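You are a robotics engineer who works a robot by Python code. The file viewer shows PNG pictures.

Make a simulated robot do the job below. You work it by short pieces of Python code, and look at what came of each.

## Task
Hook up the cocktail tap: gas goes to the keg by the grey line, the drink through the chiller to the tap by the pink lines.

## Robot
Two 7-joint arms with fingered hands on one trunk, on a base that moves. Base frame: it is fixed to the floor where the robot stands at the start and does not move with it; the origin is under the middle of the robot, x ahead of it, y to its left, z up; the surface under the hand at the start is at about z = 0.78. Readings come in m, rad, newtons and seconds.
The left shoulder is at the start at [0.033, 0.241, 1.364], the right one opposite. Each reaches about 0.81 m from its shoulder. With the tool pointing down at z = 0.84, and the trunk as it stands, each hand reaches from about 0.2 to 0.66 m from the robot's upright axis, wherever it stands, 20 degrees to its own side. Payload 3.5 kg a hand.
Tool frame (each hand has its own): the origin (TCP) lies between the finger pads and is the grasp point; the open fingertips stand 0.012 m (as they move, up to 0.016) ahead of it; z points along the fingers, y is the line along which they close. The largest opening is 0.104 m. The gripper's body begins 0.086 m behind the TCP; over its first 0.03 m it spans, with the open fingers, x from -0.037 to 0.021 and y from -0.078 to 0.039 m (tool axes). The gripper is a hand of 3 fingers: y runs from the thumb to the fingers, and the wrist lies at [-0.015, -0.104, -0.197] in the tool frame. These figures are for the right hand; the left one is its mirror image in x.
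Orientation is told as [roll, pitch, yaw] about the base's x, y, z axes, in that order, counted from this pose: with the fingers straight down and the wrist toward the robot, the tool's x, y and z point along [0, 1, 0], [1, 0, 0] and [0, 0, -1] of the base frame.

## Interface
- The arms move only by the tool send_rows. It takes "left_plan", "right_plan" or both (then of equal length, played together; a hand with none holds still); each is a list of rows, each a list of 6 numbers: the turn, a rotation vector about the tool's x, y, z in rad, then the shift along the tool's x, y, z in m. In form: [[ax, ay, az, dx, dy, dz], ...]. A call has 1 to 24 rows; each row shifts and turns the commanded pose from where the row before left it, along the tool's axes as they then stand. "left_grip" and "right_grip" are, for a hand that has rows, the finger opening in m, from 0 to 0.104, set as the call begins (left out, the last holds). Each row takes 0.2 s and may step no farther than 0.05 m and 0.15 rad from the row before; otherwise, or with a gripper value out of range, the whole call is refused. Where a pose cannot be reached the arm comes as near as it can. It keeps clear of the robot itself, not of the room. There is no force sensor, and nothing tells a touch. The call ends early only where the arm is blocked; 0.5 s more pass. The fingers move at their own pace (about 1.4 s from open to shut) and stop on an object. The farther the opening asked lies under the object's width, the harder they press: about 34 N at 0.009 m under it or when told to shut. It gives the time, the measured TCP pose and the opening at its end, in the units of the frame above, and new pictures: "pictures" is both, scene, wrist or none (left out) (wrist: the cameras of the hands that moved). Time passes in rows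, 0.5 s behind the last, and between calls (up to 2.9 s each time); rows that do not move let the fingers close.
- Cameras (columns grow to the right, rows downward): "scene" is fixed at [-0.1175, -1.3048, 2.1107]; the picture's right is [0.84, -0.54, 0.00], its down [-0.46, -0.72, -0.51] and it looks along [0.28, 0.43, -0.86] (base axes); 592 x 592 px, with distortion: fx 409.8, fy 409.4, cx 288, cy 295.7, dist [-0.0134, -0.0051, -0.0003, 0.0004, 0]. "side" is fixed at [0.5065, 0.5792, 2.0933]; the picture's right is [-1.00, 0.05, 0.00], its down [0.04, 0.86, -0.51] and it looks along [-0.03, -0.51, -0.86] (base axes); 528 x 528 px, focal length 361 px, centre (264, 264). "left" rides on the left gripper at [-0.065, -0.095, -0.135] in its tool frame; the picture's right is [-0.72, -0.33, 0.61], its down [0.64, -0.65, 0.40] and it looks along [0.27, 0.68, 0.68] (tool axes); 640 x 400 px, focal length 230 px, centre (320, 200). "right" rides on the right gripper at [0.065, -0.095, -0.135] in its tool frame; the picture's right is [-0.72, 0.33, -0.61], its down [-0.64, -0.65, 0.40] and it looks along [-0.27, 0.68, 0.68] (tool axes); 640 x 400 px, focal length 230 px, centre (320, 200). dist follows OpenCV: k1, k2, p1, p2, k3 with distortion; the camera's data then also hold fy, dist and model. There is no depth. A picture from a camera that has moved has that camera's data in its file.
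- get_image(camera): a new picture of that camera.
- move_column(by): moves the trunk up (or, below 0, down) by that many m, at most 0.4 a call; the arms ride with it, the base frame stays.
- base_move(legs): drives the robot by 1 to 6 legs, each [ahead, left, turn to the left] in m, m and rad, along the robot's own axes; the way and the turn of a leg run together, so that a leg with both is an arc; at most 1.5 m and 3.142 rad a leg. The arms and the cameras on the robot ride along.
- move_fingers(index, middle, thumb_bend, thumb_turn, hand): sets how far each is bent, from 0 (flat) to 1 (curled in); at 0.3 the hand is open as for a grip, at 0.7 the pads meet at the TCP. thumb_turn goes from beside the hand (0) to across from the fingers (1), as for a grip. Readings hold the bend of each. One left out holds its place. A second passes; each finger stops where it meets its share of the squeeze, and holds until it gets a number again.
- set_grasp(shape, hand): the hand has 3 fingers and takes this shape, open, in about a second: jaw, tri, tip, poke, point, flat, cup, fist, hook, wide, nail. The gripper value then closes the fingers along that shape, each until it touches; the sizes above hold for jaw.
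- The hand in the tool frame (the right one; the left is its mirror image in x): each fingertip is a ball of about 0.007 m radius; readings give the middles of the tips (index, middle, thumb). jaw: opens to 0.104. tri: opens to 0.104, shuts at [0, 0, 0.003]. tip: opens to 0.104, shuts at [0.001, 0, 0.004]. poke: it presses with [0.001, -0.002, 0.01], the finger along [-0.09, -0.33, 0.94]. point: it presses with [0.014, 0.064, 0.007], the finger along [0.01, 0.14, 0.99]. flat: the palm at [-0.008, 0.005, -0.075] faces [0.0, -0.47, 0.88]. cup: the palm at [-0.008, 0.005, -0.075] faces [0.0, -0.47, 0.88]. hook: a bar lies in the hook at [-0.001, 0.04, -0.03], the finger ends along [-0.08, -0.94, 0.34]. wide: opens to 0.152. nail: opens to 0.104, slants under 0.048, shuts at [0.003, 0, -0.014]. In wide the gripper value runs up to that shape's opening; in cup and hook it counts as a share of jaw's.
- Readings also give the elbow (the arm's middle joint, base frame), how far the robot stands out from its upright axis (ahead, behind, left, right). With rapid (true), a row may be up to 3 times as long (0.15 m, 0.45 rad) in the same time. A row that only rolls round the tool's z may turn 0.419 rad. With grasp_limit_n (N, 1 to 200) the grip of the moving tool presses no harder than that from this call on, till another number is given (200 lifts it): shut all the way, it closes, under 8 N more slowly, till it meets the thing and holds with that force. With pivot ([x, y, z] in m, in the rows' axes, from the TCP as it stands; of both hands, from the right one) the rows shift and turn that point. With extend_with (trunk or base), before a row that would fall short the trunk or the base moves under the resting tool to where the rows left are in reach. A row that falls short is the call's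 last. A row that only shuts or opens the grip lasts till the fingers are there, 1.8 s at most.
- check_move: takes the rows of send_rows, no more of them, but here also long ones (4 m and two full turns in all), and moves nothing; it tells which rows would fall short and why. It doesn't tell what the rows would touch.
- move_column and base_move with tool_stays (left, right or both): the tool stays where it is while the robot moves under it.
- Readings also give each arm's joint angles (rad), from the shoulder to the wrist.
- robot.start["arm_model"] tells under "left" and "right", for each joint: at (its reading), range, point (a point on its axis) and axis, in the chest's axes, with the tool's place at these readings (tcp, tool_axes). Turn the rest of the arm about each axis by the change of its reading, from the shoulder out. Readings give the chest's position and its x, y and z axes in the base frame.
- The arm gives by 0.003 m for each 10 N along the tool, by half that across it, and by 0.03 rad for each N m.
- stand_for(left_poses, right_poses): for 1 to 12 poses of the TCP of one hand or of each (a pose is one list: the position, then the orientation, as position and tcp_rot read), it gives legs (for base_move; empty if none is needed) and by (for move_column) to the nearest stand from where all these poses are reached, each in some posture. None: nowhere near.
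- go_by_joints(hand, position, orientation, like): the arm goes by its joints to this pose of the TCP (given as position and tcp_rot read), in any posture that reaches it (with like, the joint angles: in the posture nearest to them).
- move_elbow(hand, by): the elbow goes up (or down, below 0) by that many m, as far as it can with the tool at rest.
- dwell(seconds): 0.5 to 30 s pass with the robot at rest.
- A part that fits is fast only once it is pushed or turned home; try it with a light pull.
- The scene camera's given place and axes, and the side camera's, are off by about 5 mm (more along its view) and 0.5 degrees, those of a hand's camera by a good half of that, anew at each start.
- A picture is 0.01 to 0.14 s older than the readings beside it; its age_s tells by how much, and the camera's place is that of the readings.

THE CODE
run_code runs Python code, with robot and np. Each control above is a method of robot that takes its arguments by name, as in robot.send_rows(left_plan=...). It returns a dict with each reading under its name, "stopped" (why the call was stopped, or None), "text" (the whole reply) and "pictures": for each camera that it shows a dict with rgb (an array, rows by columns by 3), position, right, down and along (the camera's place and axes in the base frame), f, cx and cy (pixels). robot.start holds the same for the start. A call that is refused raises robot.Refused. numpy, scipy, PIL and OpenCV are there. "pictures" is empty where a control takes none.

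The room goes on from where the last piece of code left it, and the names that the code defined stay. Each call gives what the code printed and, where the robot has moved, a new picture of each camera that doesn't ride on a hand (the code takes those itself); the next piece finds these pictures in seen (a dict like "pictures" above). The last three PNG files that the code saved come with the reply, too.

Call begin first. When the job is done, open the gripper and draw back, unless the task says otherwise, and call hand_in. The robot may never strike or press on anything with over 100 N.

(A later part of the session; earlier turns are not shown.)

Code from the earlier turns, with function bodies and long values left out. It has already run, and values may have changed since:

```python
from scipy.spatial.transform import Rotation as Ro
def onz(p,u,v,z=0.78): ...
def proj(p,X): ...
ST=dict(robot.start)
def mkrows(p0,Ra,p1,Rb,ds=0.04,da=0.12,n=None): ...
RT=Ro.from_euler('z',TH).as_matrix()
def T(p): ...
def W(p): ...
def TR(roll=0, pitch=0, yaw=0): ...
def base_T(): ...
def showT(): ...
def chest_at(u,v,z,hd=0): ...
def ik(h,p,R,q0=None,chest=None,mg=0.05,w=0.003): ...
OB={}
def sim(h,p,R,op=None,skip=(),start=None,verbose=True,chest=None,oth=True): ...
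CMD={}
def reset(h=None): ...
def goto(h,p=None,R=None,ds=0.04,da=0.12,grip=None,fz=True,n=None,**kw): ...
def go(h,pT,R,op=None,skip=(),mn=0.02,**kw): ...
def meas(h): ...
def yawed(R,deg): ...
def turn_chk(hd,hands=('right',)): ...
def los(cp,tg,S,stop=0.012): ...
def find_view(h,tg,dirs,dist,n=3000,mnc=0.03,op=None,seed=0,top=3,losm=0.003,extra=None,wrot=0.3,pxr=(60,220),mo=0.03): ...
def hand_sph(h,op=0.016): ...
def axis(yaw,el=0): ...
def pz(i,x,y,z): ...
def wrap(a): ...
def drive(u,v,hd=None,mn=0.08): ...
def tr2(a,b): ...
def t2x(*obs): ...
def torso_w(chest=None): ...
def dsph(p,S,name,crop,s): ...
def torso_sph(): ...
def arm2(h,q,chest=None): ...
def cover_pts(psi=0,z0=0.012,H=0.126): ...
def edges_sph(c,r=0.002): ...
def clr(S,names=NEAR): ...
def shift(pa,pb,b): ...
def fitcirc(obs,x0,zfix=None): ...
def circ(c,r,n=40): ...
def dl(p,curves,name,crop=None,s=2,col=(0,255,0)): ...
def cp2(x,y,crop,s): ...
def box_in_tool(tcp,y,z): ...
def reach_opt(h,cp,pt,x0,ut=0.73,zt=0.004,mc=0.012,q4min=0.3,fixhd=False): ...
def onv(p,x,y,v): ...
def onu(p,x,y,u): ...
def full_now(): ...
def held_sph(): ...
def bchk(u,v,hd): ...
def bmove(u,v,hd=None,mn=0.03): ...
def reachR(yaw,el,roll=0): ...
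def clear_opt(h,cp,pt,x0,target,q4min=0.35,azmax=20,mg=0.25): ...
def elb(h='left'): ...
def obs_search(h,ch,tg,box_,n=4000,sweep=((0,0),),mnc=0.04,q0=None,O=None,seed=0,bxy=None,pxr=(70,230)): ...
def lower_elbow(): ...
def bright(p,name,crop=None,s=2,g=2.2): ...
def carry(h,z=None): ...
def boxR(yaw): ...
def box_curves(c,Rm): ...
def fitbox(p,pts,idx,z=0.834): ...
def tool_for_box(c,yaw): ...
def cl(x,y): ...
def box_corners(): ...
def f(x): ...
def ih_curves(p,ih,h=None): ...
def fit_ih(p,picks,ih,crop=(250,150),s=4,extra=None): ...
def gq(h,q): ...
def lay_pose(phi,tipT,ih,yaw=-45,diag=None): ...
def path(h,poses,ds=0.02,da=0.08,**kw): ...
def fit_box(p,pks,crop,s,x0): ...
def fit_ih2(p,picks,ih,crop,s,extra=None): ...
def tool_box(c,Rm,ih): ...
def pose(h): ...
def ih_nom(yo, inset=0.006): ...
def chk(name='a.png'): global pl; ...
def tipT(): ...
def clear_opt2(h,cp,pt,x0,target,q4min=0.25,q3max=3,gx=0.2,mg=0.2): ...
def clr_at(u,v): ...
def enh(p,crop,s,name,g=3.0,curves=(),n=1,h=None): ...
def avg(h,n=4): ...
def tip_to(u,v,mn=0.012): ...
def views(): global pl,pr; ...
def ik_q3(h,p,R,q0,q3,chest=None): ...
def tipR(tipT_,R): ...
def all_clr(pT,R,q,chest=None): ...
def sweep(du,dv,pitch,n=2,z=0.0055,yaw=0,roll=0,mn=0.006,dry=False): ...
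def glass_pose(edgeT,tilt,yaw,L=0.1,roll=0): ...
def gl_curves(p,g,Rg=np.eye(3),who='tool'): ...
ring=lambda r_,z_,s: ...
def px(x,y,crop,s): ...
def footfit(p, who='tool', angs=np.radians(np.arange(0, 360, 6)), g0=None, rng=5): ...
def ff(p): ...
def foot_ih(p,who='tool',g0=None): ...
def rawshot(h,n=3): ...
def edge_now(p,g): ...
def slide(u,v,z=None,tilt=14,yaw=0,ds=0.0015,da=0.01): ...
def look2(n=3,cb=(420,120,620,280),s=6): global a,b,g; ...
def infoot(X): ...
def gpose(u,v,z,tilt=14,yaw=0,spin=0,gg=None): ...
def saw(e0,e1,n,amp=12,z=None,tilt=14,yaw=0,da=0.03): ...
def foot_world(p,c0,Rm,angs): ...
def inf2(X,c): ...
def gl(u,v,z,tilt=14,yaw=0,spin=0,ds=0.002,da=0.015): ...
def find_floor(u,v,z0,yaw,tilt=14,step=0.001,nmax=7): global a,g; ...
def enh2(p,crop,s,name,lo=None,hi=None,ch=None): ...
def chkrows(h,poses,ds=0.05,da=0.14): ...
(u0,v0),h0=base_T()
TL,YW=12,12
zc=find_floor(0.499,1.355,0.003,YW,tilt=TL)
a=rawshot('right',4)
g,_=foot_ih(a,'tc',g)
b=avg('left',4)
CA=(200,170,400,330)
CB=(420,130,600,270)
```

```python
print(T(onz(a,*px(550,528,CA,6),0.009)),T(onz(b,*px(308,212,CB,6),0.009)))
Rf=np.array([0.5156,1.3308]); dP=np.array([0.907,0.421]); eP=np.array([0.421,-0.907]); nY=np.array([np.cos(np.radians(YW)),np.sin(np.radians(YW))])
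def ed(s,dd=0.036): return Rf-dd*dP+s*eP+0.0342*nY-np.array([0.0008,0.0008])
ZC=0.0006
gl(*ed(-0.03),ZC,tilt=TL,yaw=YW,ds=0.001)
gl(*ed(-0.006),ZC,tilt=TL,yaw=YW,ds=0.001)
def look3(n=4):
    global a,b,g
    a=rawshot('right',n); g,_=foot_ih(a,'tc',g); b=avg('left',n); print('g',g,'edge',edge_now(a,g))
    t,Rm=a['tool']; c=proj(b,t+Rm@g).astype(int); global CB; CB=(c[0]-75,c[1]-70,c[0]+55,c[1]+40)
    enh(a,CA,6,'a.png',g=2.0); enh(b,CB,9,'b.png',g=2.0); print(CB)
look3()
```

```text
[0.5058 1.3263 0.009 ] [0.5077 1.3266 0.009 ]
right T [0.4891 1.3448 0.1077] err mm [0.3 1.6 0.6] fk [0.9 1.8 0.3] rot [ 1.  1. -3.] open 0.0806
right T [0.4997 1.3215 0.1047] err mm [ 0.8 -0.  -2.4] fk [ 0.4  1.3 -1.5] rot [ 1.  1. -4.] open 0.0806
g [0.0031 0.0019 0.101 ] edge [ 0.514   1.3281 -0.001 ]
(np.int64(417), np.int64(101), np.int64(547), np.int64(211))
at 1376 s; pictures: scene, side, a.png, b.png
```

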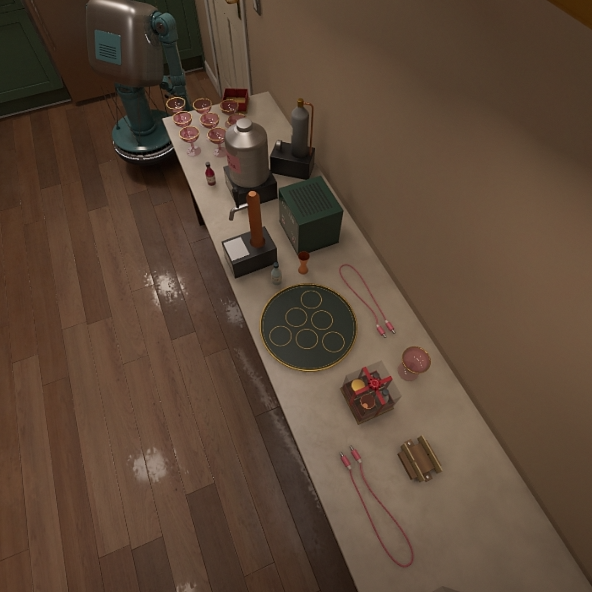

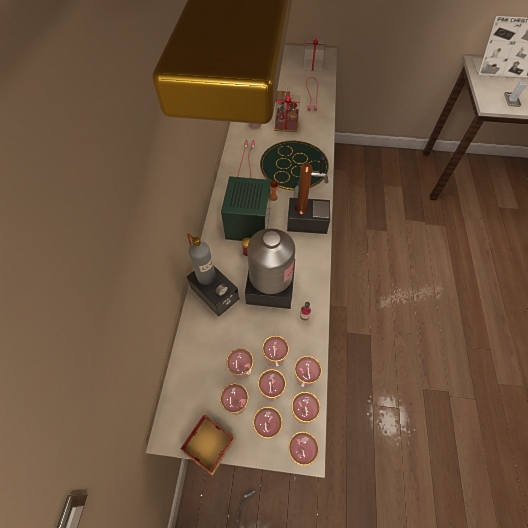

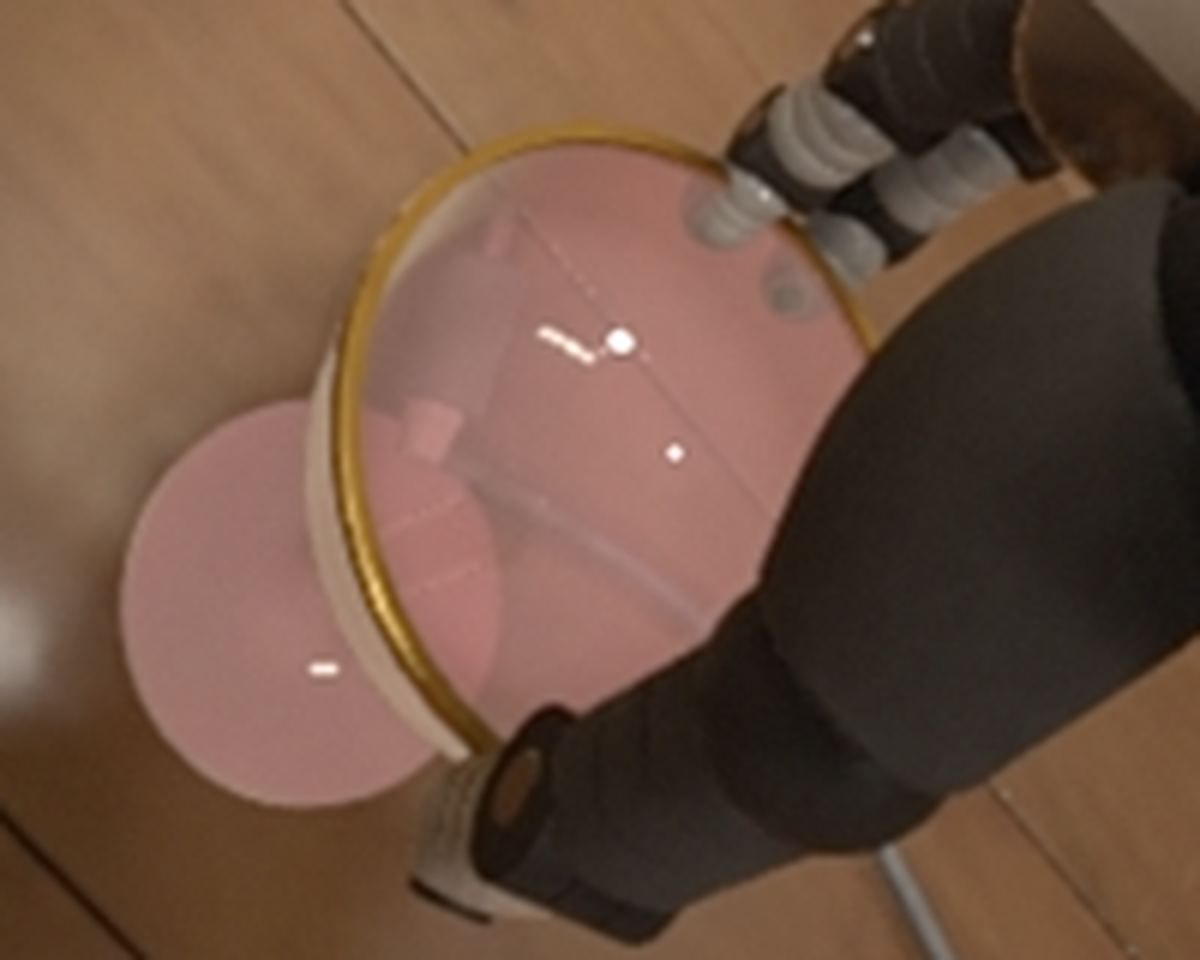

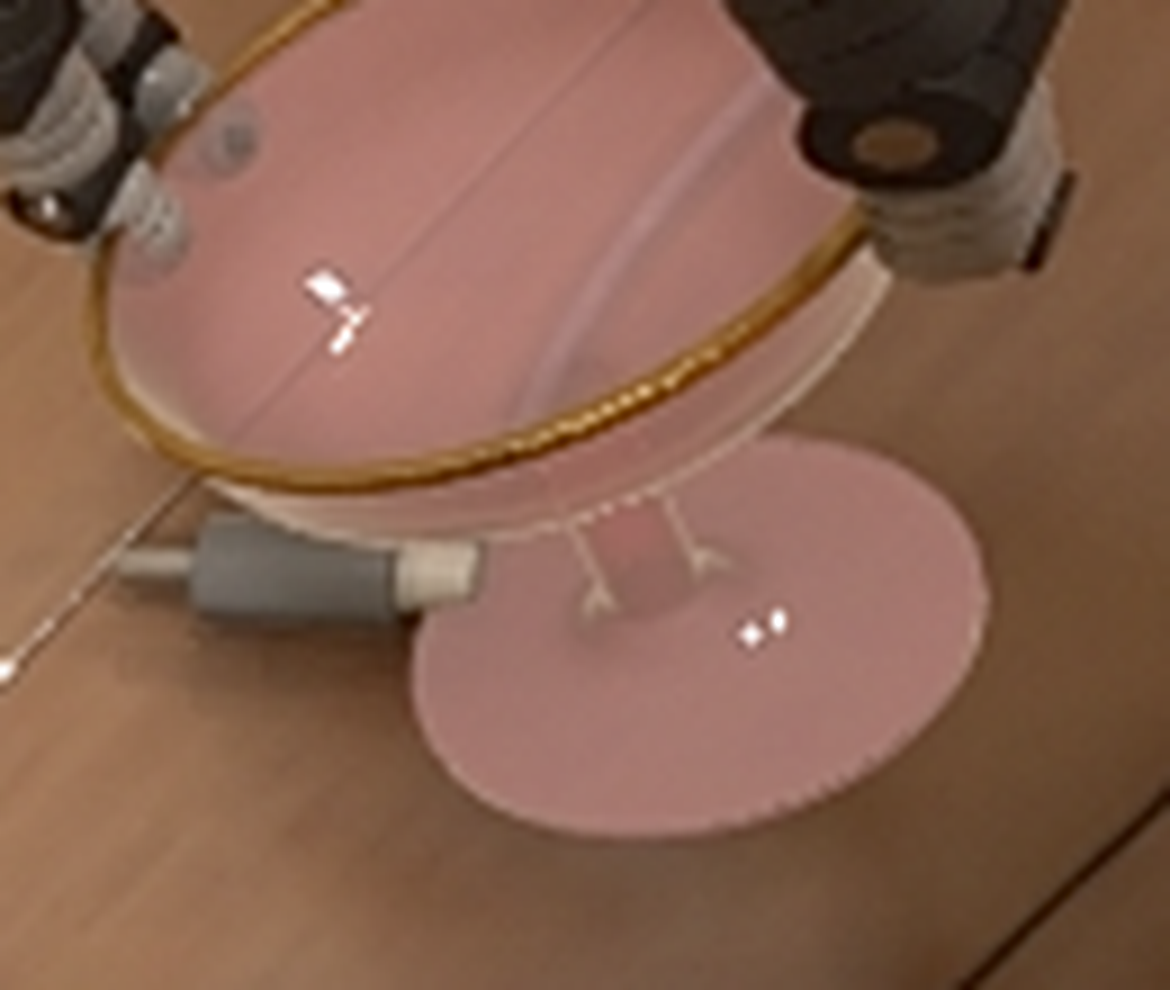

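```python
def rel(p,xy,crop,s,z):
    t,Rm_=a['tool']; X=onz(p,*px(*xy,crop,s),z); d=Rm_.T@(X-(t+Rm_@g)); print(T(X),(np.r_[d[:2],-d[2],np.hypot(*d[:2])]*1000).round(1))
rel(a,(424,462),CA,6,0.009); rel(b,(478,572),CB,9,0.009); rel(b,(118,562),CB,9,0.009); rel(b,(398,574),CB,9,0.009)
gl(*ed(0.010,0.0355),ZC,tilt=TL,yaw=YW,ds=0.001)
gl(*ed(0.024,0.033),ZC,tilt=TL,yaw=YW,ds=0.001)
look3()
```

```text
[0.5098 1.3254 0.009 ] [-1.7 28.3  8.8 28.4]
[0.5099 1.3263 0.009 ] [-0.9 28.6  8.9 28.6]
[0.5585 1.3522 0.009 ] [14.5 80.4 19.9 81.7]
[0.5193 1.3322 0.009 ] [ 3.  38.8 11.1 38.9]
right T [0.5057 1.3071 0.1054] err mm [-0.5  0.1 -1.7] fk [ 0.1  0.2 -1.8] rot [ 1.  1. -3.] open 0.0806
right T [0.5139 1.295  0.1052] err mm [-0.4 -0.3 -1.9] fk [-0.3  1.3 -2.9] rot [ 1.  1. -4.] open 0.0806
g [0.0038 0.0018 0.101 ] edge [ 0.5278  1.3027 -0.002 ]
(np.int64(421), np.int64(83), np.int64(551), np.int64(193))
at 1383 s; pictures: scene, side, a.png, b.png
```

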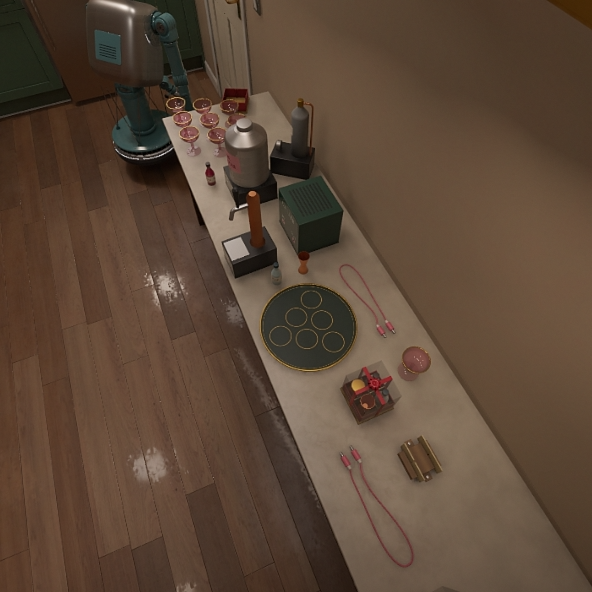

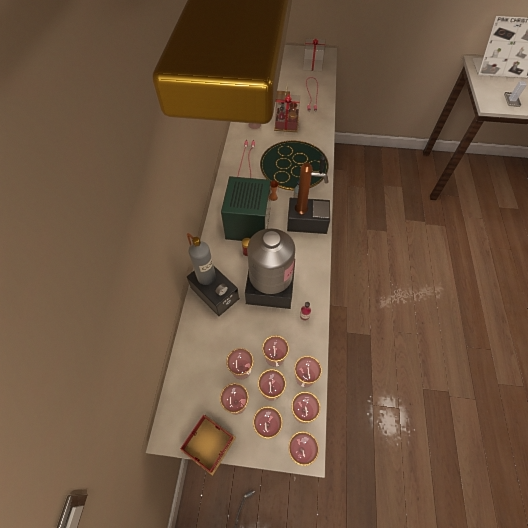

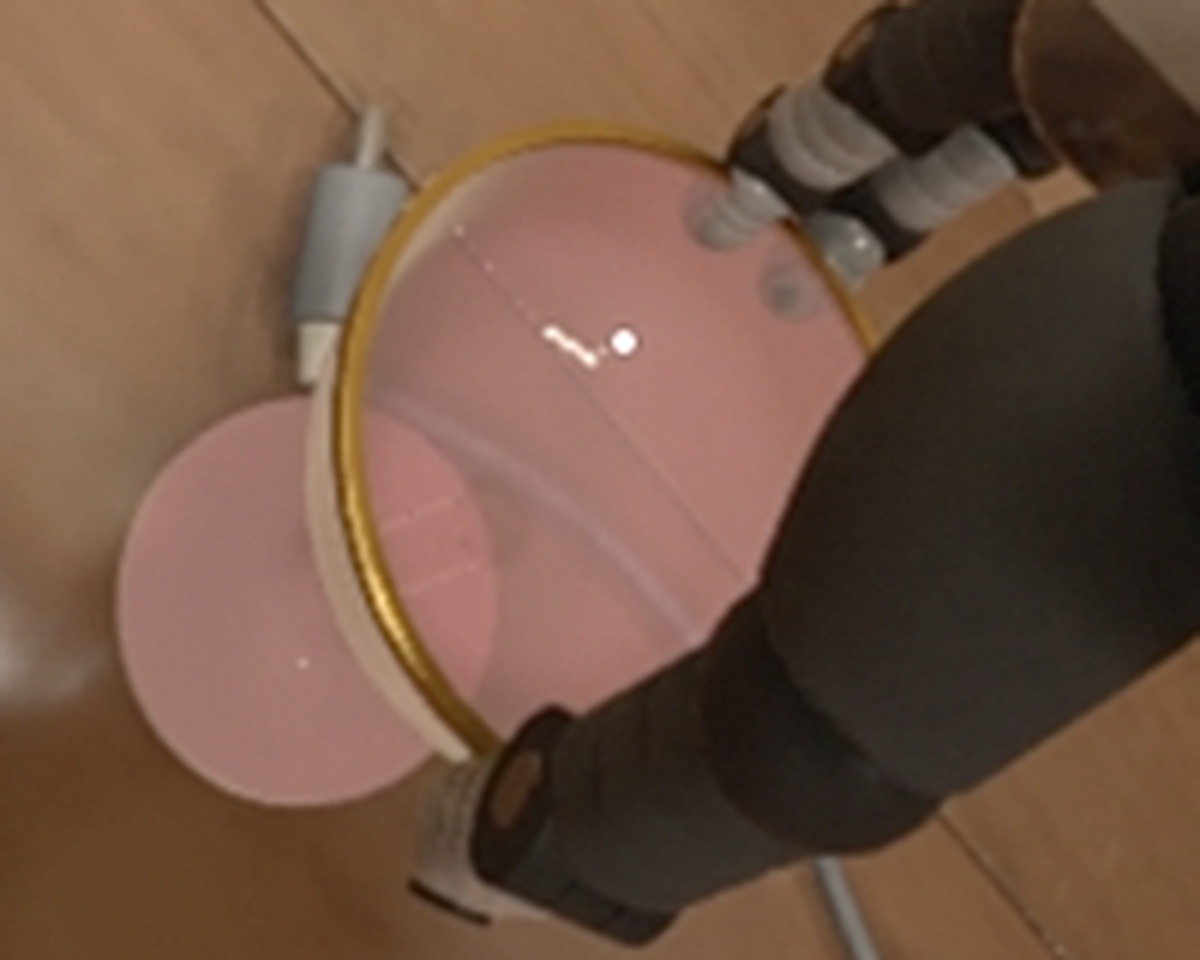

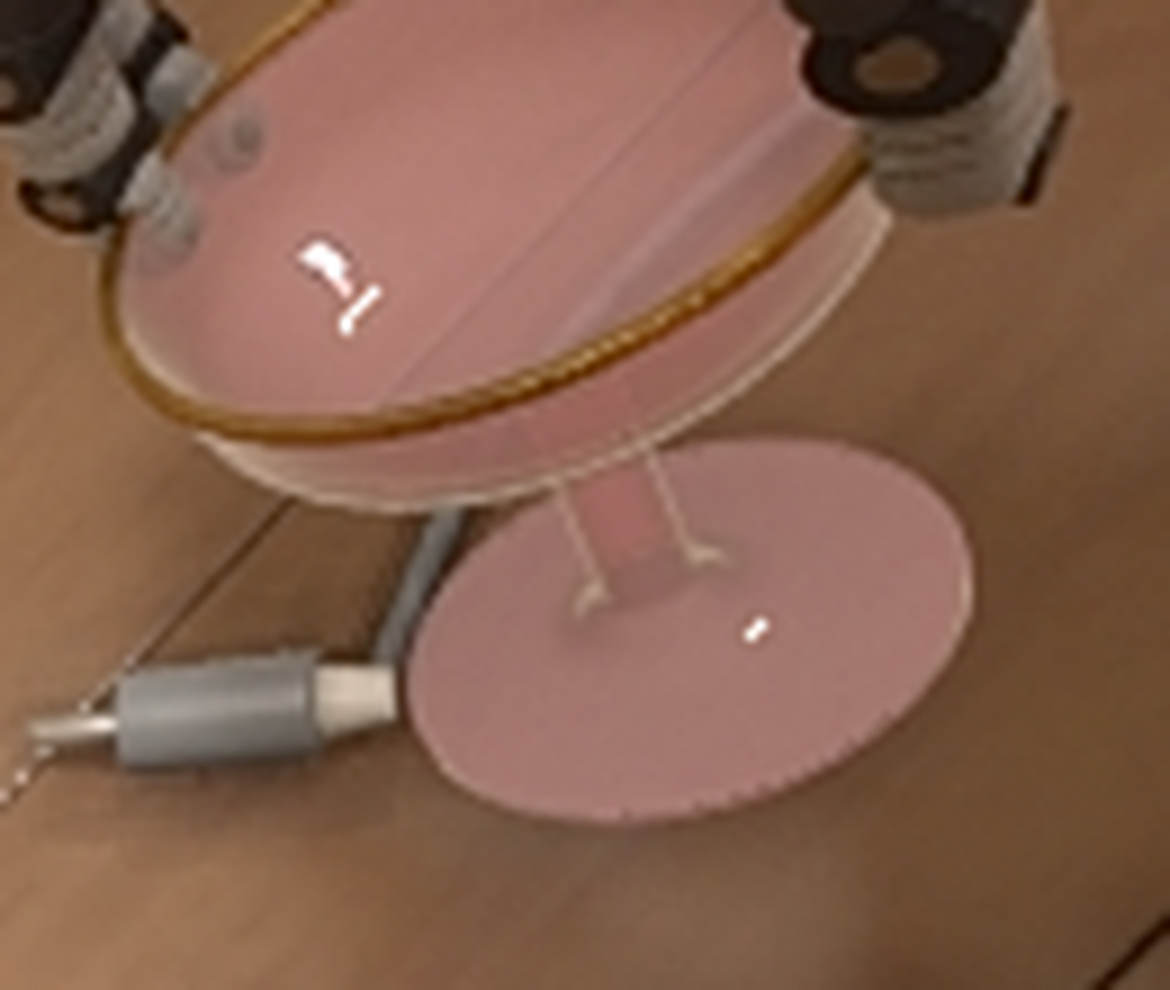

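```python
rel(b,(32,730),CB,9,0.009); rel(b,(315,700),CB,9,0.009); rel(b,(396,693),CB,9,0.009); rel(b,(388,655),CB,9,0.008); rel(b,(415,590),CB,9,0.0055); rel(b,(450,515),CB,9,0.0035)
rel(a,(375,105),CA,6,0.009); rel(a,(400,410),CA,6,0.0055); rel(a,(480,455),CA,6,0.003); rel(a,(590,525),CA,6,0.0025); rel(a,(680,625),CA,6,0.0025)
print(ST['right_fingertips'],ST['right_opening'])
print(OB['wall'],OB['legFL'],OB['legBL'],OB['dframe'])
```

```text
[0.5651 1.3574 0.009 ] [45.9 79.4 20.7 91.7]
[0.5297 1.3304 0.009 ] [26.7 40.  12.3 48.1]
[0.5203 1.3236 0.009 ] [22.  29.7 10.1 36.9]
[0.5264 1.3181 0.008 ] [15.3 34.7 10.2 37.9]
[0.5323 1.3053 0.0055] [ 1.6 38.3  8.4 38.3]
[0.5383 1.2903 0.0035] [-14.3  41.5   7.1  43.8]
[0.5622 1.3587 0.009 ] [47.8 76.9 20.1 90.5]
[0.5267 1.3101 0.0055] [ 7.5 33.8  7.5 34.7]
[0.5338 1.2923 0.003 ] [-11.4  37.6   5.7  39.3]
[0.5419 1.2655 0.0025] [-39.3  40.1   5.8  56.2]
[0.5426 1.2365 0.0025] [-67.9  35.    4.7  76.4]
[[0.0062, 0.0467, 0.0042], [-0.0116, 0.0459, 0.004], [0.0005, -0.0494, 0.0033]] 0.0806
('b', array([0.9125, 0.    , 1.25  ]), array([0.0875, 3.    , 1.25  ]), np.float64(0.0)) ('b', array([0.2695, 0.581 , 0.3775]), array([0.0235, 0.025 , 0.3775]), np.float64(0.0)) ('b', array([0.7565, 0.581 , 0.3775]), array([0.0225, 0.025 , 0.3775]), np.float64(0.0)) ('b', array([0.8275, 1.005 , 1.05  ]), array([0.0225, 0.03  , 1.05  ]), np.float64(0.0))
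at 1383 s; pictures: none, as the robot has not moved
```

```python
gl(0.517,1.298,0.003,tilt=TL,yaw=YW,ds=0.002)
gl(0.50,1.30,0.035,tilt=TL,yaw=YW,ds=0.004)
def rpose(C,z,yaw=-55,pitch=11,roll=10,gg=None,L=None):
    # C: foot centre (u,v); z: height of lowest edge point
    gg=g if gg is None else gg; L=LG if L is None else L
    R=TR(0,0,yaw)@Ro.from_rotvec([np.radians(pitch),-np.radians(roll),0]).as_matrix(); Rt=RT.T@R
    s=np.sqrt(1-Rt[2,2]**2)
    return np.array([C[0],C[1],z+0.035*s])-Rt@np.array([gg[0],gg[1],L]),R
LG=0.101
p,R=rpose((0.49,1.31),0); Rt=RT.T@R; print(p,'x',Rt[:,0],'y',Rt[:,1],'z',Rt[:,2],'wrist',p+Rt@[-0.015,-0.104,-0.197],'cam',p+Rt@[0.065,-0.095,-0.135])
for hd in (15,25):
  for bu,bv in ((0.19,1.45),(0.17,1.45),(0.17,1.48),(0.2,1.49),(0.16,1.42)):
    ch=chest_at(bu,bv,0.9074,hd); row=[]
    for C in ((0.475,1.335),(0.49,1.31),(0.515,1.275)):
        p,R=rpose(C,-0.002); q,e=ik('right',W(p),R,[0.3,0.05,-0.3,0.5,-1,-0.5,2.4],ch,mg=0.02); w=p+RT.T@R@[-0.015,-0.104,-0.197]; c=p+RT.T@R@[0.065,-0.095,-0.135]
        row.append('q4 %.2f%s q7 %.2f w %.3f c %.3f'%(q[3],'*' if e>0.001 else '',q[6],np.hypot(w[0]-bu,w[1]-bv),np.hypot(c[0]-bu,c[1]-bv)))
    print(hd,bu,bv,' | '.join(row))
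for (bu,bv,E,tl,yw) in ((0.1455,1.308,(0.485,1.355),11,20),(0.1455,1.308,(0.52,1.32),11,20),(0.125,1.31,(0.495,1.35),11,15),(0.119,1.3186,(0.472,1.315),14,0),(0.134,1.404,(0.488,1.39),14,-35)):
    p,R=gpose(*E,0,tl,yw); w=p+RT.T@R@[-0.015,-0.104,-0.197]; c=p+RT.T@R@[0.065,-0.095,-0.135]; print('w %.3f c %.3f'%(np.hypot(w[0]-bu,w[1]-bv),np.hypot(c[0]-bu,c[1]-bv)))
```

```text
right T [0.5037 1.2898 0.108 ] err mm [ 0.6 -1.3 -1.4] fk [ 0.2 -1.  -2.2] rot [ 1.  1. -4.] open 0.0806
right T [0.4853 1.2934 0.142 ] err mm [-0.9  0.3  0.6] fk [ 0.6 -0.2 -1.1] rot [-1.  0. -3.] open 0.0806
[0.5112 1.3036 0.1076] x [ 0.7972  0.5785 -0.1726] y [ 0.5494 -0.8137 -0.1898] z [-0.2503  0.0565 -0.9665] wrist [0.4914 1.3684 0.3203] cam [0.5446 1.4108 0.2449]
15 0.19 1.45 q4 0.20* q7 2.41 w 0.292 c 0.340 | q4 0.20* q7 2.37 w 0.312 c 0.357 | q4 0.20* q7 2.30 w 0.347 c 0.387
15 0.17 1.45 q4 0.20* q7 2.37 w 0.312 c 0.360 | q4 0.20* q7 2.32 w 0.332 c 0.377 | q4 0.20* q7 2.24 w 0.366 c 0.406
15 0.17 1.48 q4 0.20* q7 2.36 w 0.318 c 0.362 | q4 0.20* q7 2.31 w 0.340 c 0.381 | q4 0.20* q7 2.22 w 0.376 c 0.413
15 0.2 1.49 q4 0.20* q7 2.44 w 0.293 c 0.334 | q4 0.21* q7 2.39 w 0.316 c 0.354 | q4 0.21* q7 2.31 w 0.353 c 0.387
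15 0.16 1.42 q4 0.20* q7 2.35 w 0.318 c 0.370 | q4 0.20* q7 2.31 w 0.335 c 0.385 | q4 0.20* q7 2.23 w 0.367 c 0.412
25 0.19 1.45 q4 0.21* q7 2.50 w 0.292 c 0.340 | q4 0.26 q7 2.42 w 0.312 c 0.357 | q4 0.30 q7 2.31 w 0.347 c 0.387
25 0.17 1.45 q4 0.21* q7 2.44 w 0.312 c 0.360 | q4 0.21* q7 2.39 w 0.332 c 0.377 | q4 0.21* q7 2.31 w 0.366 c 0.406
25 0.17 1.48 q4 0.27 q7 2.40 w 0.318 c 0.362 | q4 0.31 q7 2.32 w 0.340 c 0.381 | q4 0.21* q7 2.30 w 0.376 c 0.413
25 0.2 1.49 q4 0.36 q7 2.42 w 0.293 c 0.334 | q4 0.40 q7 2.35 w 0.316 c 0.354 | q4 0.35 q7 2.30 w 0.353 c 0.387
25 0.16 1.42 q4 0.20* q7 2.42 w 0.318 c 0.370 | q4 0.20* q7 2.38 w 0.335 c 0.385 | q4 0.20* q7 2.30 w 0.367 c 0.412
w 0.269 c 0.251
w 0.306 c 0.277
w 0.296 c 0.283
w 0.289 c 0.288
w 0.290 c 0.340
at 1387 s; pictures: scene, side
```

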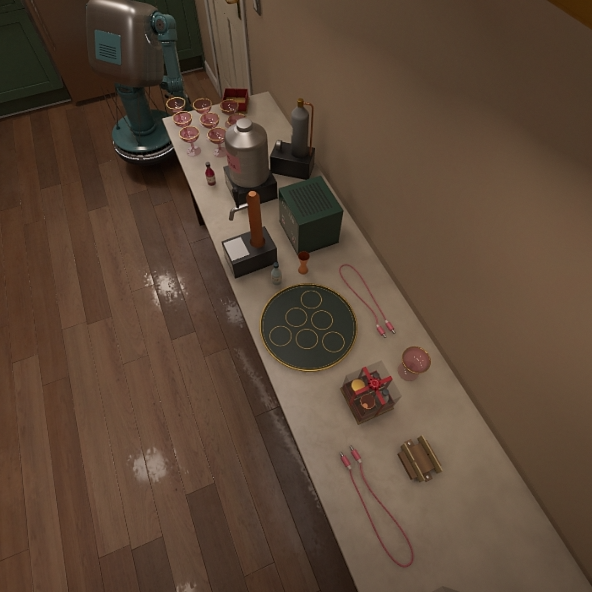

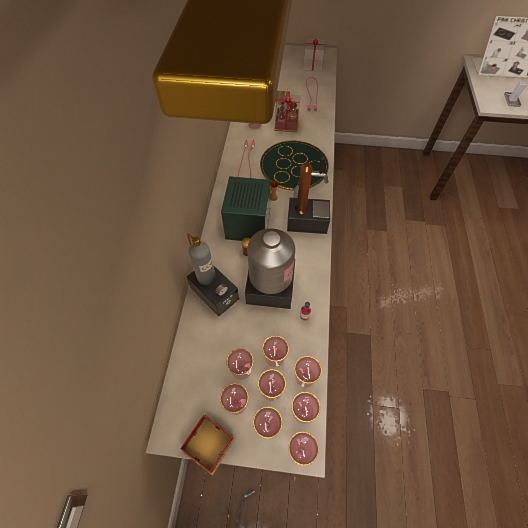

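```python
p,R=pose('left'); go('left',T(p)+[-0.04,0.04,0.02],R)
bmove(0.125,1.46,None,mn=0.003)
bmove(0.195,1.48,30,mn=0.003)
def rg(C,z,ds=0.001,da=0.02,**k):
    kw={n:k.pop(n) for n in ('grip','grasp_limit_n') if n in k}
    p,R=rpose(C,z,**k); return goto('right',W(p),R,ds=ds,da=da,fz=False,**kw)
p,R=rpose((0.468,1.345),0.035); print(sim('right',W(p),R,skip=('line',))); print(chkrows('right',[(p,R),rpose((0.468,1.345),-0.004),rpose((0.515,1.275),-0.004)])[:300])
rg((0.468,1.345),0.035,ds=0.01,da=0.05,grasp_limit_n=14)
showT()
a=rawshot('right',4); g,_=foot_ih(a,'tc',g); b=avg('left',4); print(g)
CA=(150,160,350,320); enh(a,CA,6,'a.png',g=2.0); enh(b,(0,0,640,400),2,'b.png',g=2.0)
```

```text
sim left ikerr 0.0000 [(0.2207, 'h:line'), (0.3419, 'h:wall'), (0.3508, 'a:line'), (0.4096, 'a:wall')] other 0.116 q [ 0.49  0.1  -1.03  1.14  0.01 -0.44  0.11]
left T [0.4113 1.5444 0.2288] err mm [-0.6 -1.8 -0.8] fk [-0.4 -2.7 -0.7] rot [0. 0. 0.] open 0.0151
bchk [(0.0162, 'line'), (0.2679, 'wall'), (0.2792, 'dhandle')]
base [0.1259 1.4591] 43.7
bchk [(0.0152, 'line'), (0.2653, 'wall'), (0.3059, 'dhandle')]
bchk [(0.0154, 'line'), (0.2128, 'wall'), (0.2476, 'dhandle')]
base [0.195  1.4729] 29.9
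sim right ikerr 0.0000 [(0.2228, 'h:wall'), (0.2472, 'a:dhandle'), (0.2832, 'a:wall'), (0.3599, 'h:dframe')] other 0.121 q [ 0.07 -0.01 -0.14  0.94 -0.72 -0.85  2.12]
(np.float64(1.3261336865836574e-05), 0.2228, 0.12138347020801908, array([ 0.0691, -0.0133, -0.1426,  0.9425, -0.7161, -0.8547,  2.1229]))
every row is in reach
right fingertips at the last pose, as now bent (base frame): [[0.765, 1.121, 0.09], [0.75, 1.115, 0.093], [0.721, 1.204, 0.11]]
right T [0.4905 1.3389 0.1422] err mm [ 1.3  0.3 -0.4] fk [ 1.1 -0.1 -0.7] rot [3. 0. 3.] open 0.0804
left T [0.5305 1.629  0.23  ] rpy [ -1.1   2.1 -23.9] open 0.0151 q [0.501, 0.108, -1.058, 1.131, -0.005, -0.435, 0.152] elb [0.2513 1.7938 0.5926]
right T [0.4905 1.3389 0.1422] rpy [-10.   11.1 -55.8] open 0.0804 q [0.07, -0.024, -0.117, 0.937, -0.733, -0.84, 2.112] elb [0.3881 1.324  0.6131]
base (array([0.1952, 1.4731]), 0.521) chest [0.3423 1.5619 0.9064] t 1396.3
[0.0054 0.0025 0.101 ]
at 1396 s; pictures: scene, side, a.png, b.png
```

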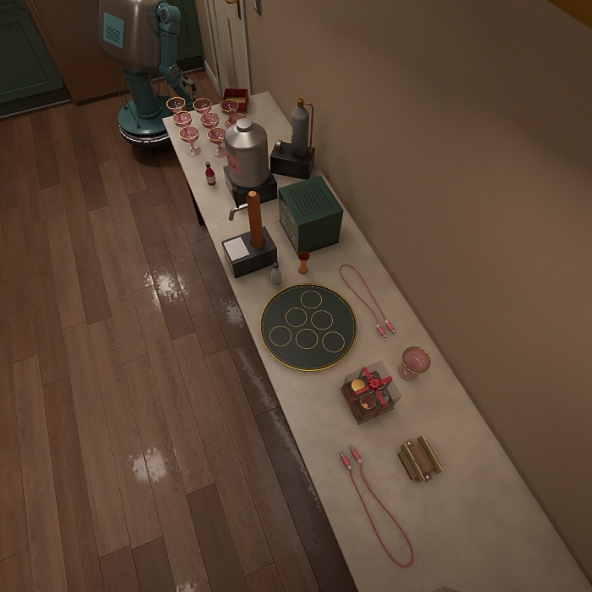

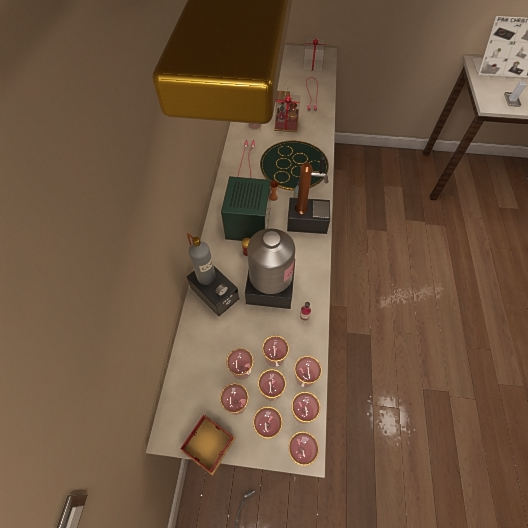

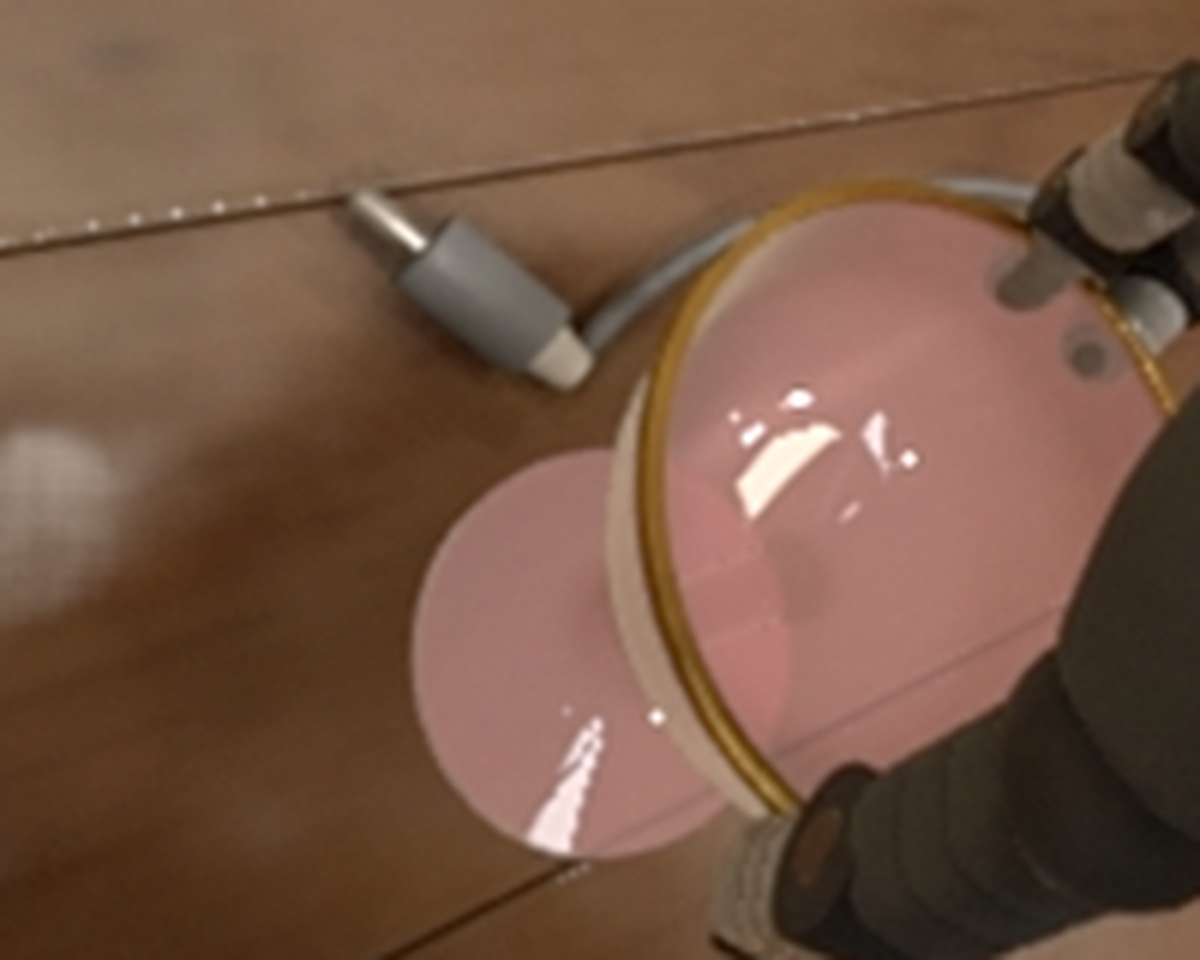

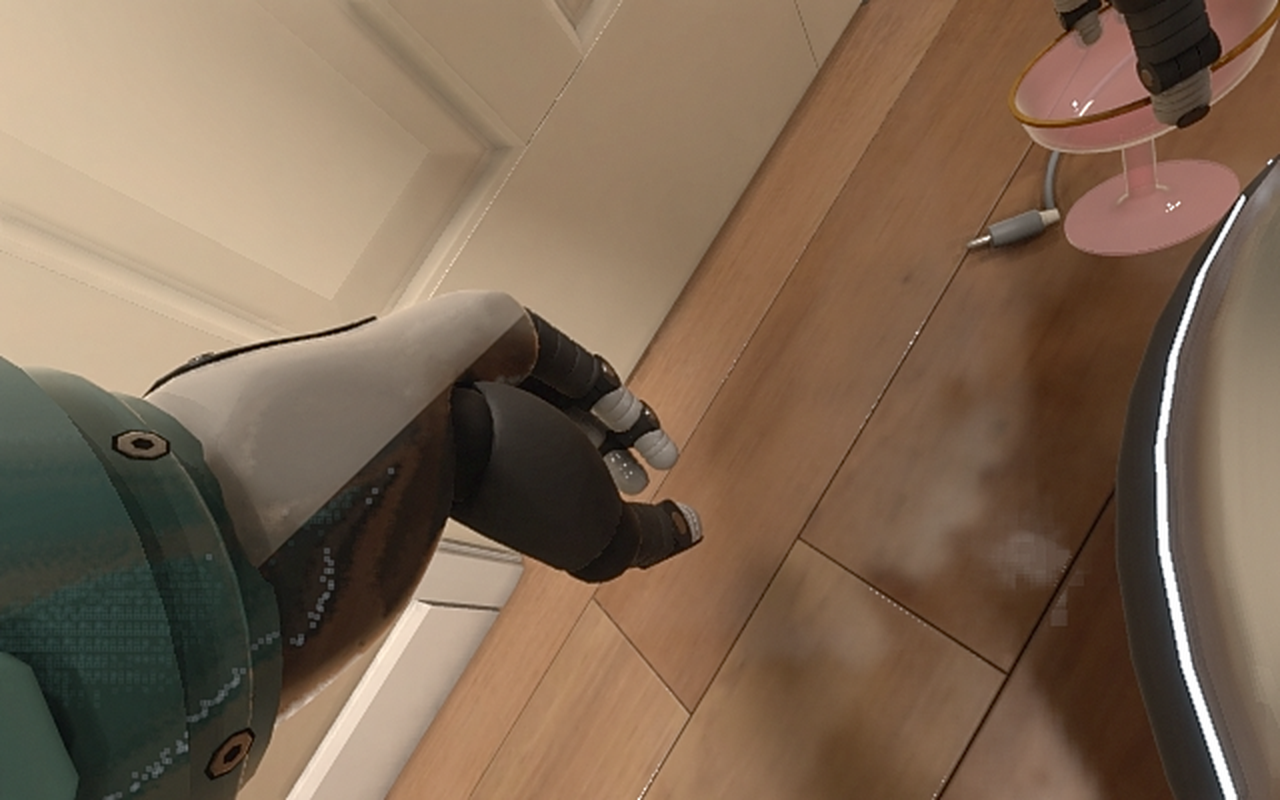

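```python
for nm,A,z in (('tip',(357,200),0.009),('rear',(548,347),0.009),('bootend',(578,380),0.009),('h1',(592,343),0.0075),('h2',(660,280),0.004),('h3',(740,230),0.0025)): print(nm,T(onz(a,*px(*A,CA,6),z)))
def low_now(p,gg):
    t,Rm=p['tool']; c=T(t+Rm@gg); Rt=RT.T@Rm; return np.r_[c[:2],c[2]-0.035*np.sqrt(1-Rt[2,2]**2)]
C0=np.array([0.470,1.342])
rg(C0,0.012,ds=0.004); rg(C0,0.003,ds=0.001)
def floor2(C,z0,step=0.001,nmax=9,**k):
    global g,a
    gg=g.copy(); R=rpose(C,0,**k)[1]; sx=(RT.T@R)[:2,0]; z=z0; prev=None; o=0.0015
    for i in range(nmax):
        o=-o; path('right',[rpose(C-o*sx,z,gg=gg,**k),rpose(C+o*sx,z,gg=gg,**k)],ds=0.00075)
        a=rawshot('right',2); g1,off=foot_ih(a,'tc',g); print(round(z,4),g1,round(off,2),low_now(a,g1),ST['right_opening']); g=g1
        if prev is not None and abs(g1[0]-prev[0])>0.0008: return z
        prev=g1; z-=step
zc=floor2(C0,0.003); print(zc)
```

```text
tip [0.5609 1.3589 0.009 ]
rear [0.5249 1.3296 0.009 ]
bootend [0.5167 1.3251 0.009 ]
h1 [0.5235 1.3195 0.0075]
h2 [0.5334 1.2988 0.004 ]
h3 [0.5408 1.2748 0.0025]
right T [0.4912 1.3348 0.1212] err mm [ 1.6 -0.4  1.2] fk [2.3 0.2 0. ] rot [3. 0. 5.] open 0.0805
right T [0.4915 1.3356 0.1099] err mm [ 1.9  0.3 -1.1] fk [ 1.2 -0.6 -1.9] rot [2. 2. 5.] open 0.0805
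right T [0.4904 1.3339 0.1094] err mm [ 2.  -0.5 -1.6] rot [1. 1. 5.] q [0.278, -0.028, -0.15, 0.492, -0.876, -0.679, 2.367]
0.003 [0.0055 0.0028 0.101 ] 0.54 [0.4709 1.3406 0.0009] 0.0805
right T [0.494  1.3369 0.1093] err mm [ 3.2  0.8 -0.7] rot [2. 1. 5.] q [0.29, -0.031, -0.15, 0.482, -0.876, -0.681, 2.365]
0.002 [0.0062 0.0027 0.101 ] 0.54 [0.4745 1.3445 0.0005] 0.0805
right T [0.4911 1.3352 0.1088] err mm [ 2.6  0.8 -0.2] rot [ 0. -1.  6.] q [0.288, -0.03, -0.152, 0.473, -0.883, -0.674, 2.377]
0.001 [0.0055 0.0028 0.101 ] 0.51 [0.4715 1.3416 0.0002] 0.0805
right T [0.4931 1.3346 0.1076] err mm [ 2.3 -1.5 -0.4] rot [ 1. -2.  5.] q [0.307, -0.03, -0.157, 0.436, -0.895, -0.663, 2.402]
0.0 [0.0063 0.0028 0.101 ] 0.57 [ 0.4733  1.3419 -0.0013] 0.0805
right T [0.4897 1.3343 0.1069] err mm [ 1.3 -0.1 -0.1] rot [ 0. -1.  6.] q [0.325, -0.033, -0.168, 0.393, -0.915, -0.651, 2.436]
-0.001 [0.0058 0.0028 0.101 ] 0.57 [ 0.4707  1.3413 -0.0027] 0.0805
right T [0.4917 1.3343 0.1044] err mm [ 0.9 -1.8 -1.6] rot [-0.  0.  4.] q [0.332, -0.033, -0.166, 0.384, -0.915, -0.649, 2.436]
-0.002 [0.0054 0.0028 0.101 ] 0.43 [ 0.4721  1.341  -0.003 ] 0.0805
right T [0.4894 1.3343 0.1054] err mm [ 1.  -0.1  0.4] rot [ 0. -1.  6.] q [0.346, -0.033, -0.176, 0.349, -0.93, -0.637, 2.47]
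-0.003 [0.0069 0.0029 0.101 ] 0.51 [ 0.4716  1.3411 -0.0036] 0.08
-0.003
at 1411 s; pictures: scene, side
```

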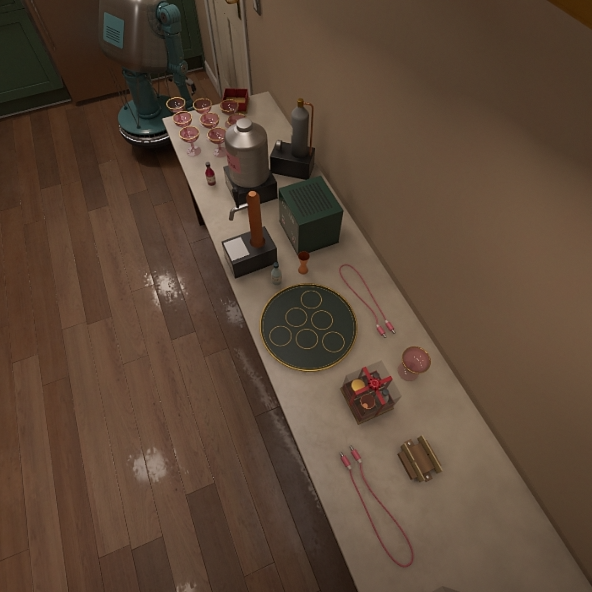

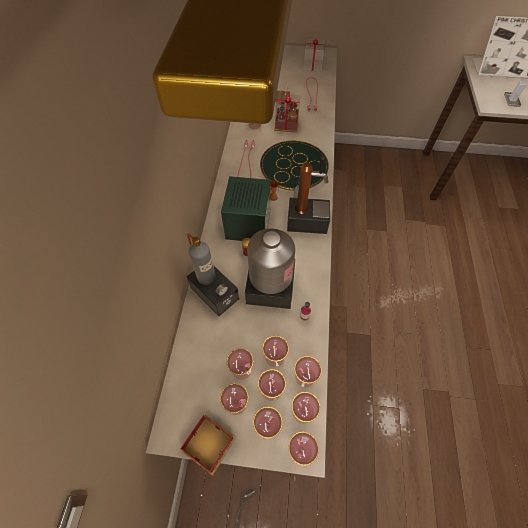

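```python
LG=0.0995
def gfit(n=3):
    global a,g
    a=rawshot('right',n); g0=g.copy(); g0[2]=LG; g,off=foot_ih(a,'tc',g0); return g
def rpose(C,z,yaw=-52.6,pitch=13,roll=15,gg=None):
    gg=g if gg is None else gg
    R=TR(0,0,yaw)@Ro.from_rotvec([np.radians(pitch),-np.radians(roll),0]).as_matrix(); Rt=RT.T@R
    n=Rt@(gg-[0,0.001,0]); n/=np.linalg.norm(n); s=np.sqrt(1-n[2]**2)
    return np.array([C[0],C[1],z+0.035*s])-Rt@gg,R
def low_now(p,gg,who='tool'):
    t,Rm=p[who]; c=T(t+Rm@gg); n=RT.T@Rm@(gg-[0,0.001,0]); n/=np.linalg.norm(n); s=np.sqrt(1-n[2]**2)
    return np.r_[c[:2],c[2]-0.035*s,np.degrees(np.arcsin(s)),np.degrees(np.arctan2(-n[1],-n[0]))]
gfit(); print(g,low_now(a,g))
p,R=pose('right'); goto('right',CMD['right'][0]+[0,0,0.004],ds=0.001,fz=False)
dP=np.array([0.794,0.607]); eP=np.array([0.607,-0.794]); Rf=np.array([0.5254,1.3318])
def CC(s,dd=0.036): return Rf-dd*dP+s*eP
rg(CC(-0.032),0.004,ds=0.002,da=0.02)
gfit(4); print(g,low_now(a,g),low_now(a,g,'tc')); print(ST['right_joint angles'])
CA=(180,180,320,310); enh(a,CA,8,'a.png',g=2.0)
```

```text
[0.0072 0.0024 0.0995] [  0.472    1.3417  -0.0003  11.7283 -25.3567]
right T [0.4894 1.3326 0.1079] err mm [ 1.  -1.8 -1.1] fk [ 0.4 -0.7 -2.1] rot [ 2. -1.  4.] open 0.0799
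right T [0.5064 1.3305 0.1077] err mm [ 2.  -0.3 -2.1] fk [ 2.   1.  -2.2] rot [ 1.  2. -5.] open 0.0799
[0.0059 0.0026 0.0995] [ 0.4782  1.3349  0.0019 16.8744 -8.9094] [ 0.4779  1.335   0.002  16.8449 -8.7094]
[0.356, -0.016, -0.101, 0.436, -0.761, -0.693, 2.145]
at 1414 s; pictures: scene, side, a.png
```

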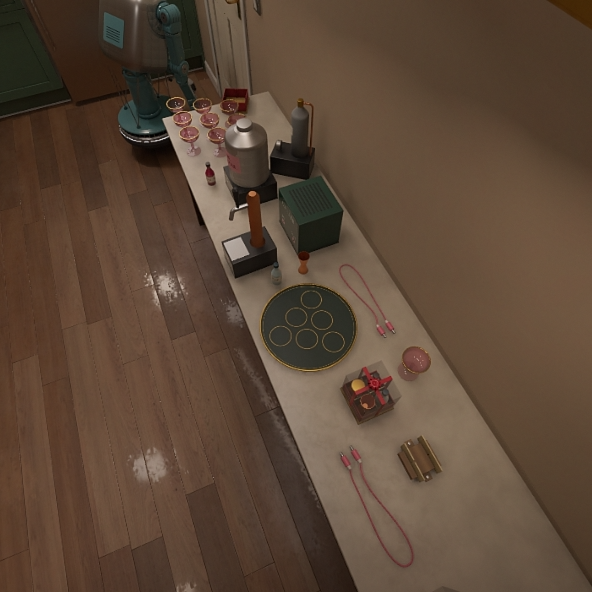

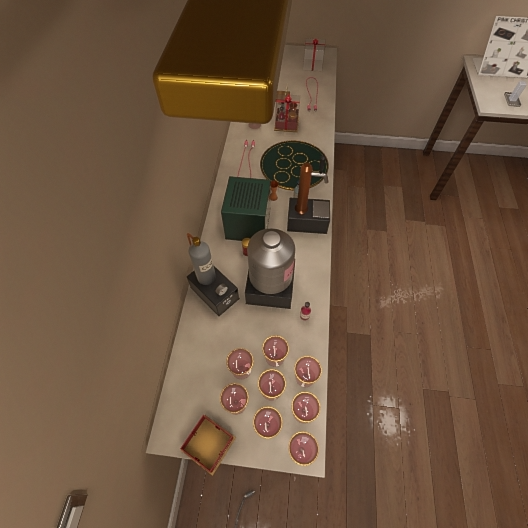

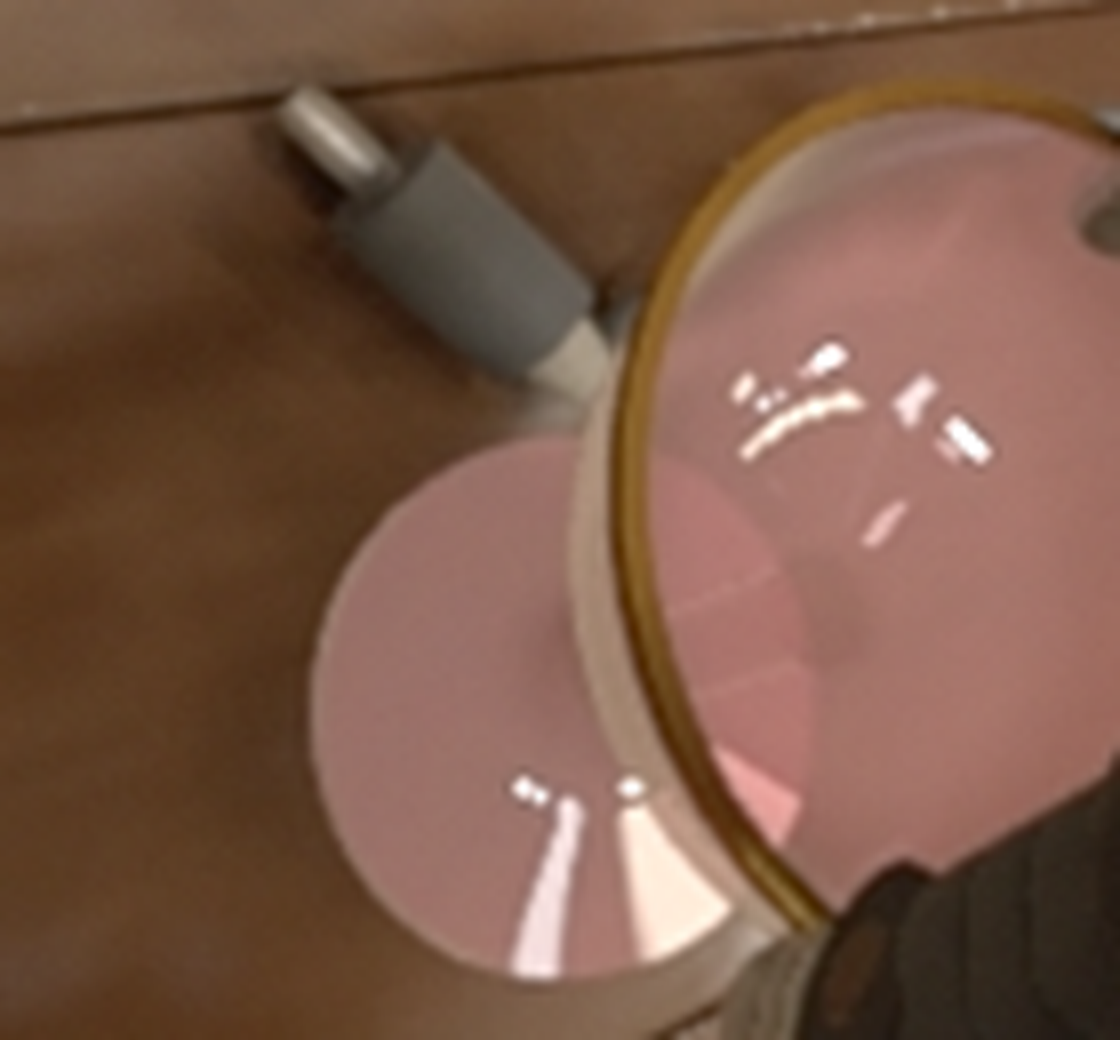

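```python
for nm,A,z in (('tip',(298,105),0.009),('cornerB',(597,303),0.009),('cornerA',(505,380),0.009),('rear',(551,342),0.009)): print(nm,T(onz(a,*px(*A,CA,8),z)))
GP=g.copy(); ZP=0.0008; OFF=np.array([-0.0015,0.0])
def st(s,dd=0.036,z=None,n=3,**k):
    rg(CC(s,dd)+OFF,ZP if z is None else z,gg=GP,**k); gfit(n); l=low_now(a,g); d_=l[:2]-Rf
    print('g',g,'low',l,'s %.4f dd %.4f'%(d_@eP,-d_@dP),ST['right_joint angles'][3])
st(-0.032,ds=0.0007)
st(-0.022); enh(a,CA,8,'a.png',g=2.0)
st(-0.012); enh(a,CA,8,'b.png',g=2.0)
```

```text
tip [0.5608 1.3579 0.009 ]
cornerB [0.5287 1.3223 0.009 ]
cornerA [0.5212 1.3373 0.009 ]
rear [0.5248 1.33   0.009 ]
right T [0.5032 1.3306 0.1062] err mm [-0.6 -1.2 -0.4] fk [ 0.7 -0.2 -1.4] rot [-1.  0. -5.] open 0.0799
g [0.0077 0.0031 0.0995] low [  0.4774   1.3353  -0.      15.8939 -10.7649] s -0.0319 dd 0.0360 0.351
right T [0.5119 1.3239 0.1044] err mm [ 2.1  0.1 -2.2] fk [ 2.1  0.9 -2.5] rot [ 4.  6. -3.] open 0.0793
g [ 0.0054 -0.0002  0.0995] low [  0.4816   1.3302  -0.0012  18.5009 -12.5434] s -0.0253 dd 0.0358 0.318
right T [0.5175 1.3161 0.1036] err mm [ 1.6  0.2 -3. ] fk [ 0.6 -0.  -3.5] rot [ 5.  5. -3.] open 0.0768
g [ 0.0067 -0.0006  0.0995] low [  0.4875   1.3232  -0.0022  18.1772 -14.6202] s -0.0162 dd 0.0354 0.234
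at 1420 s; pictures: scene, side, a.png, b.png
```

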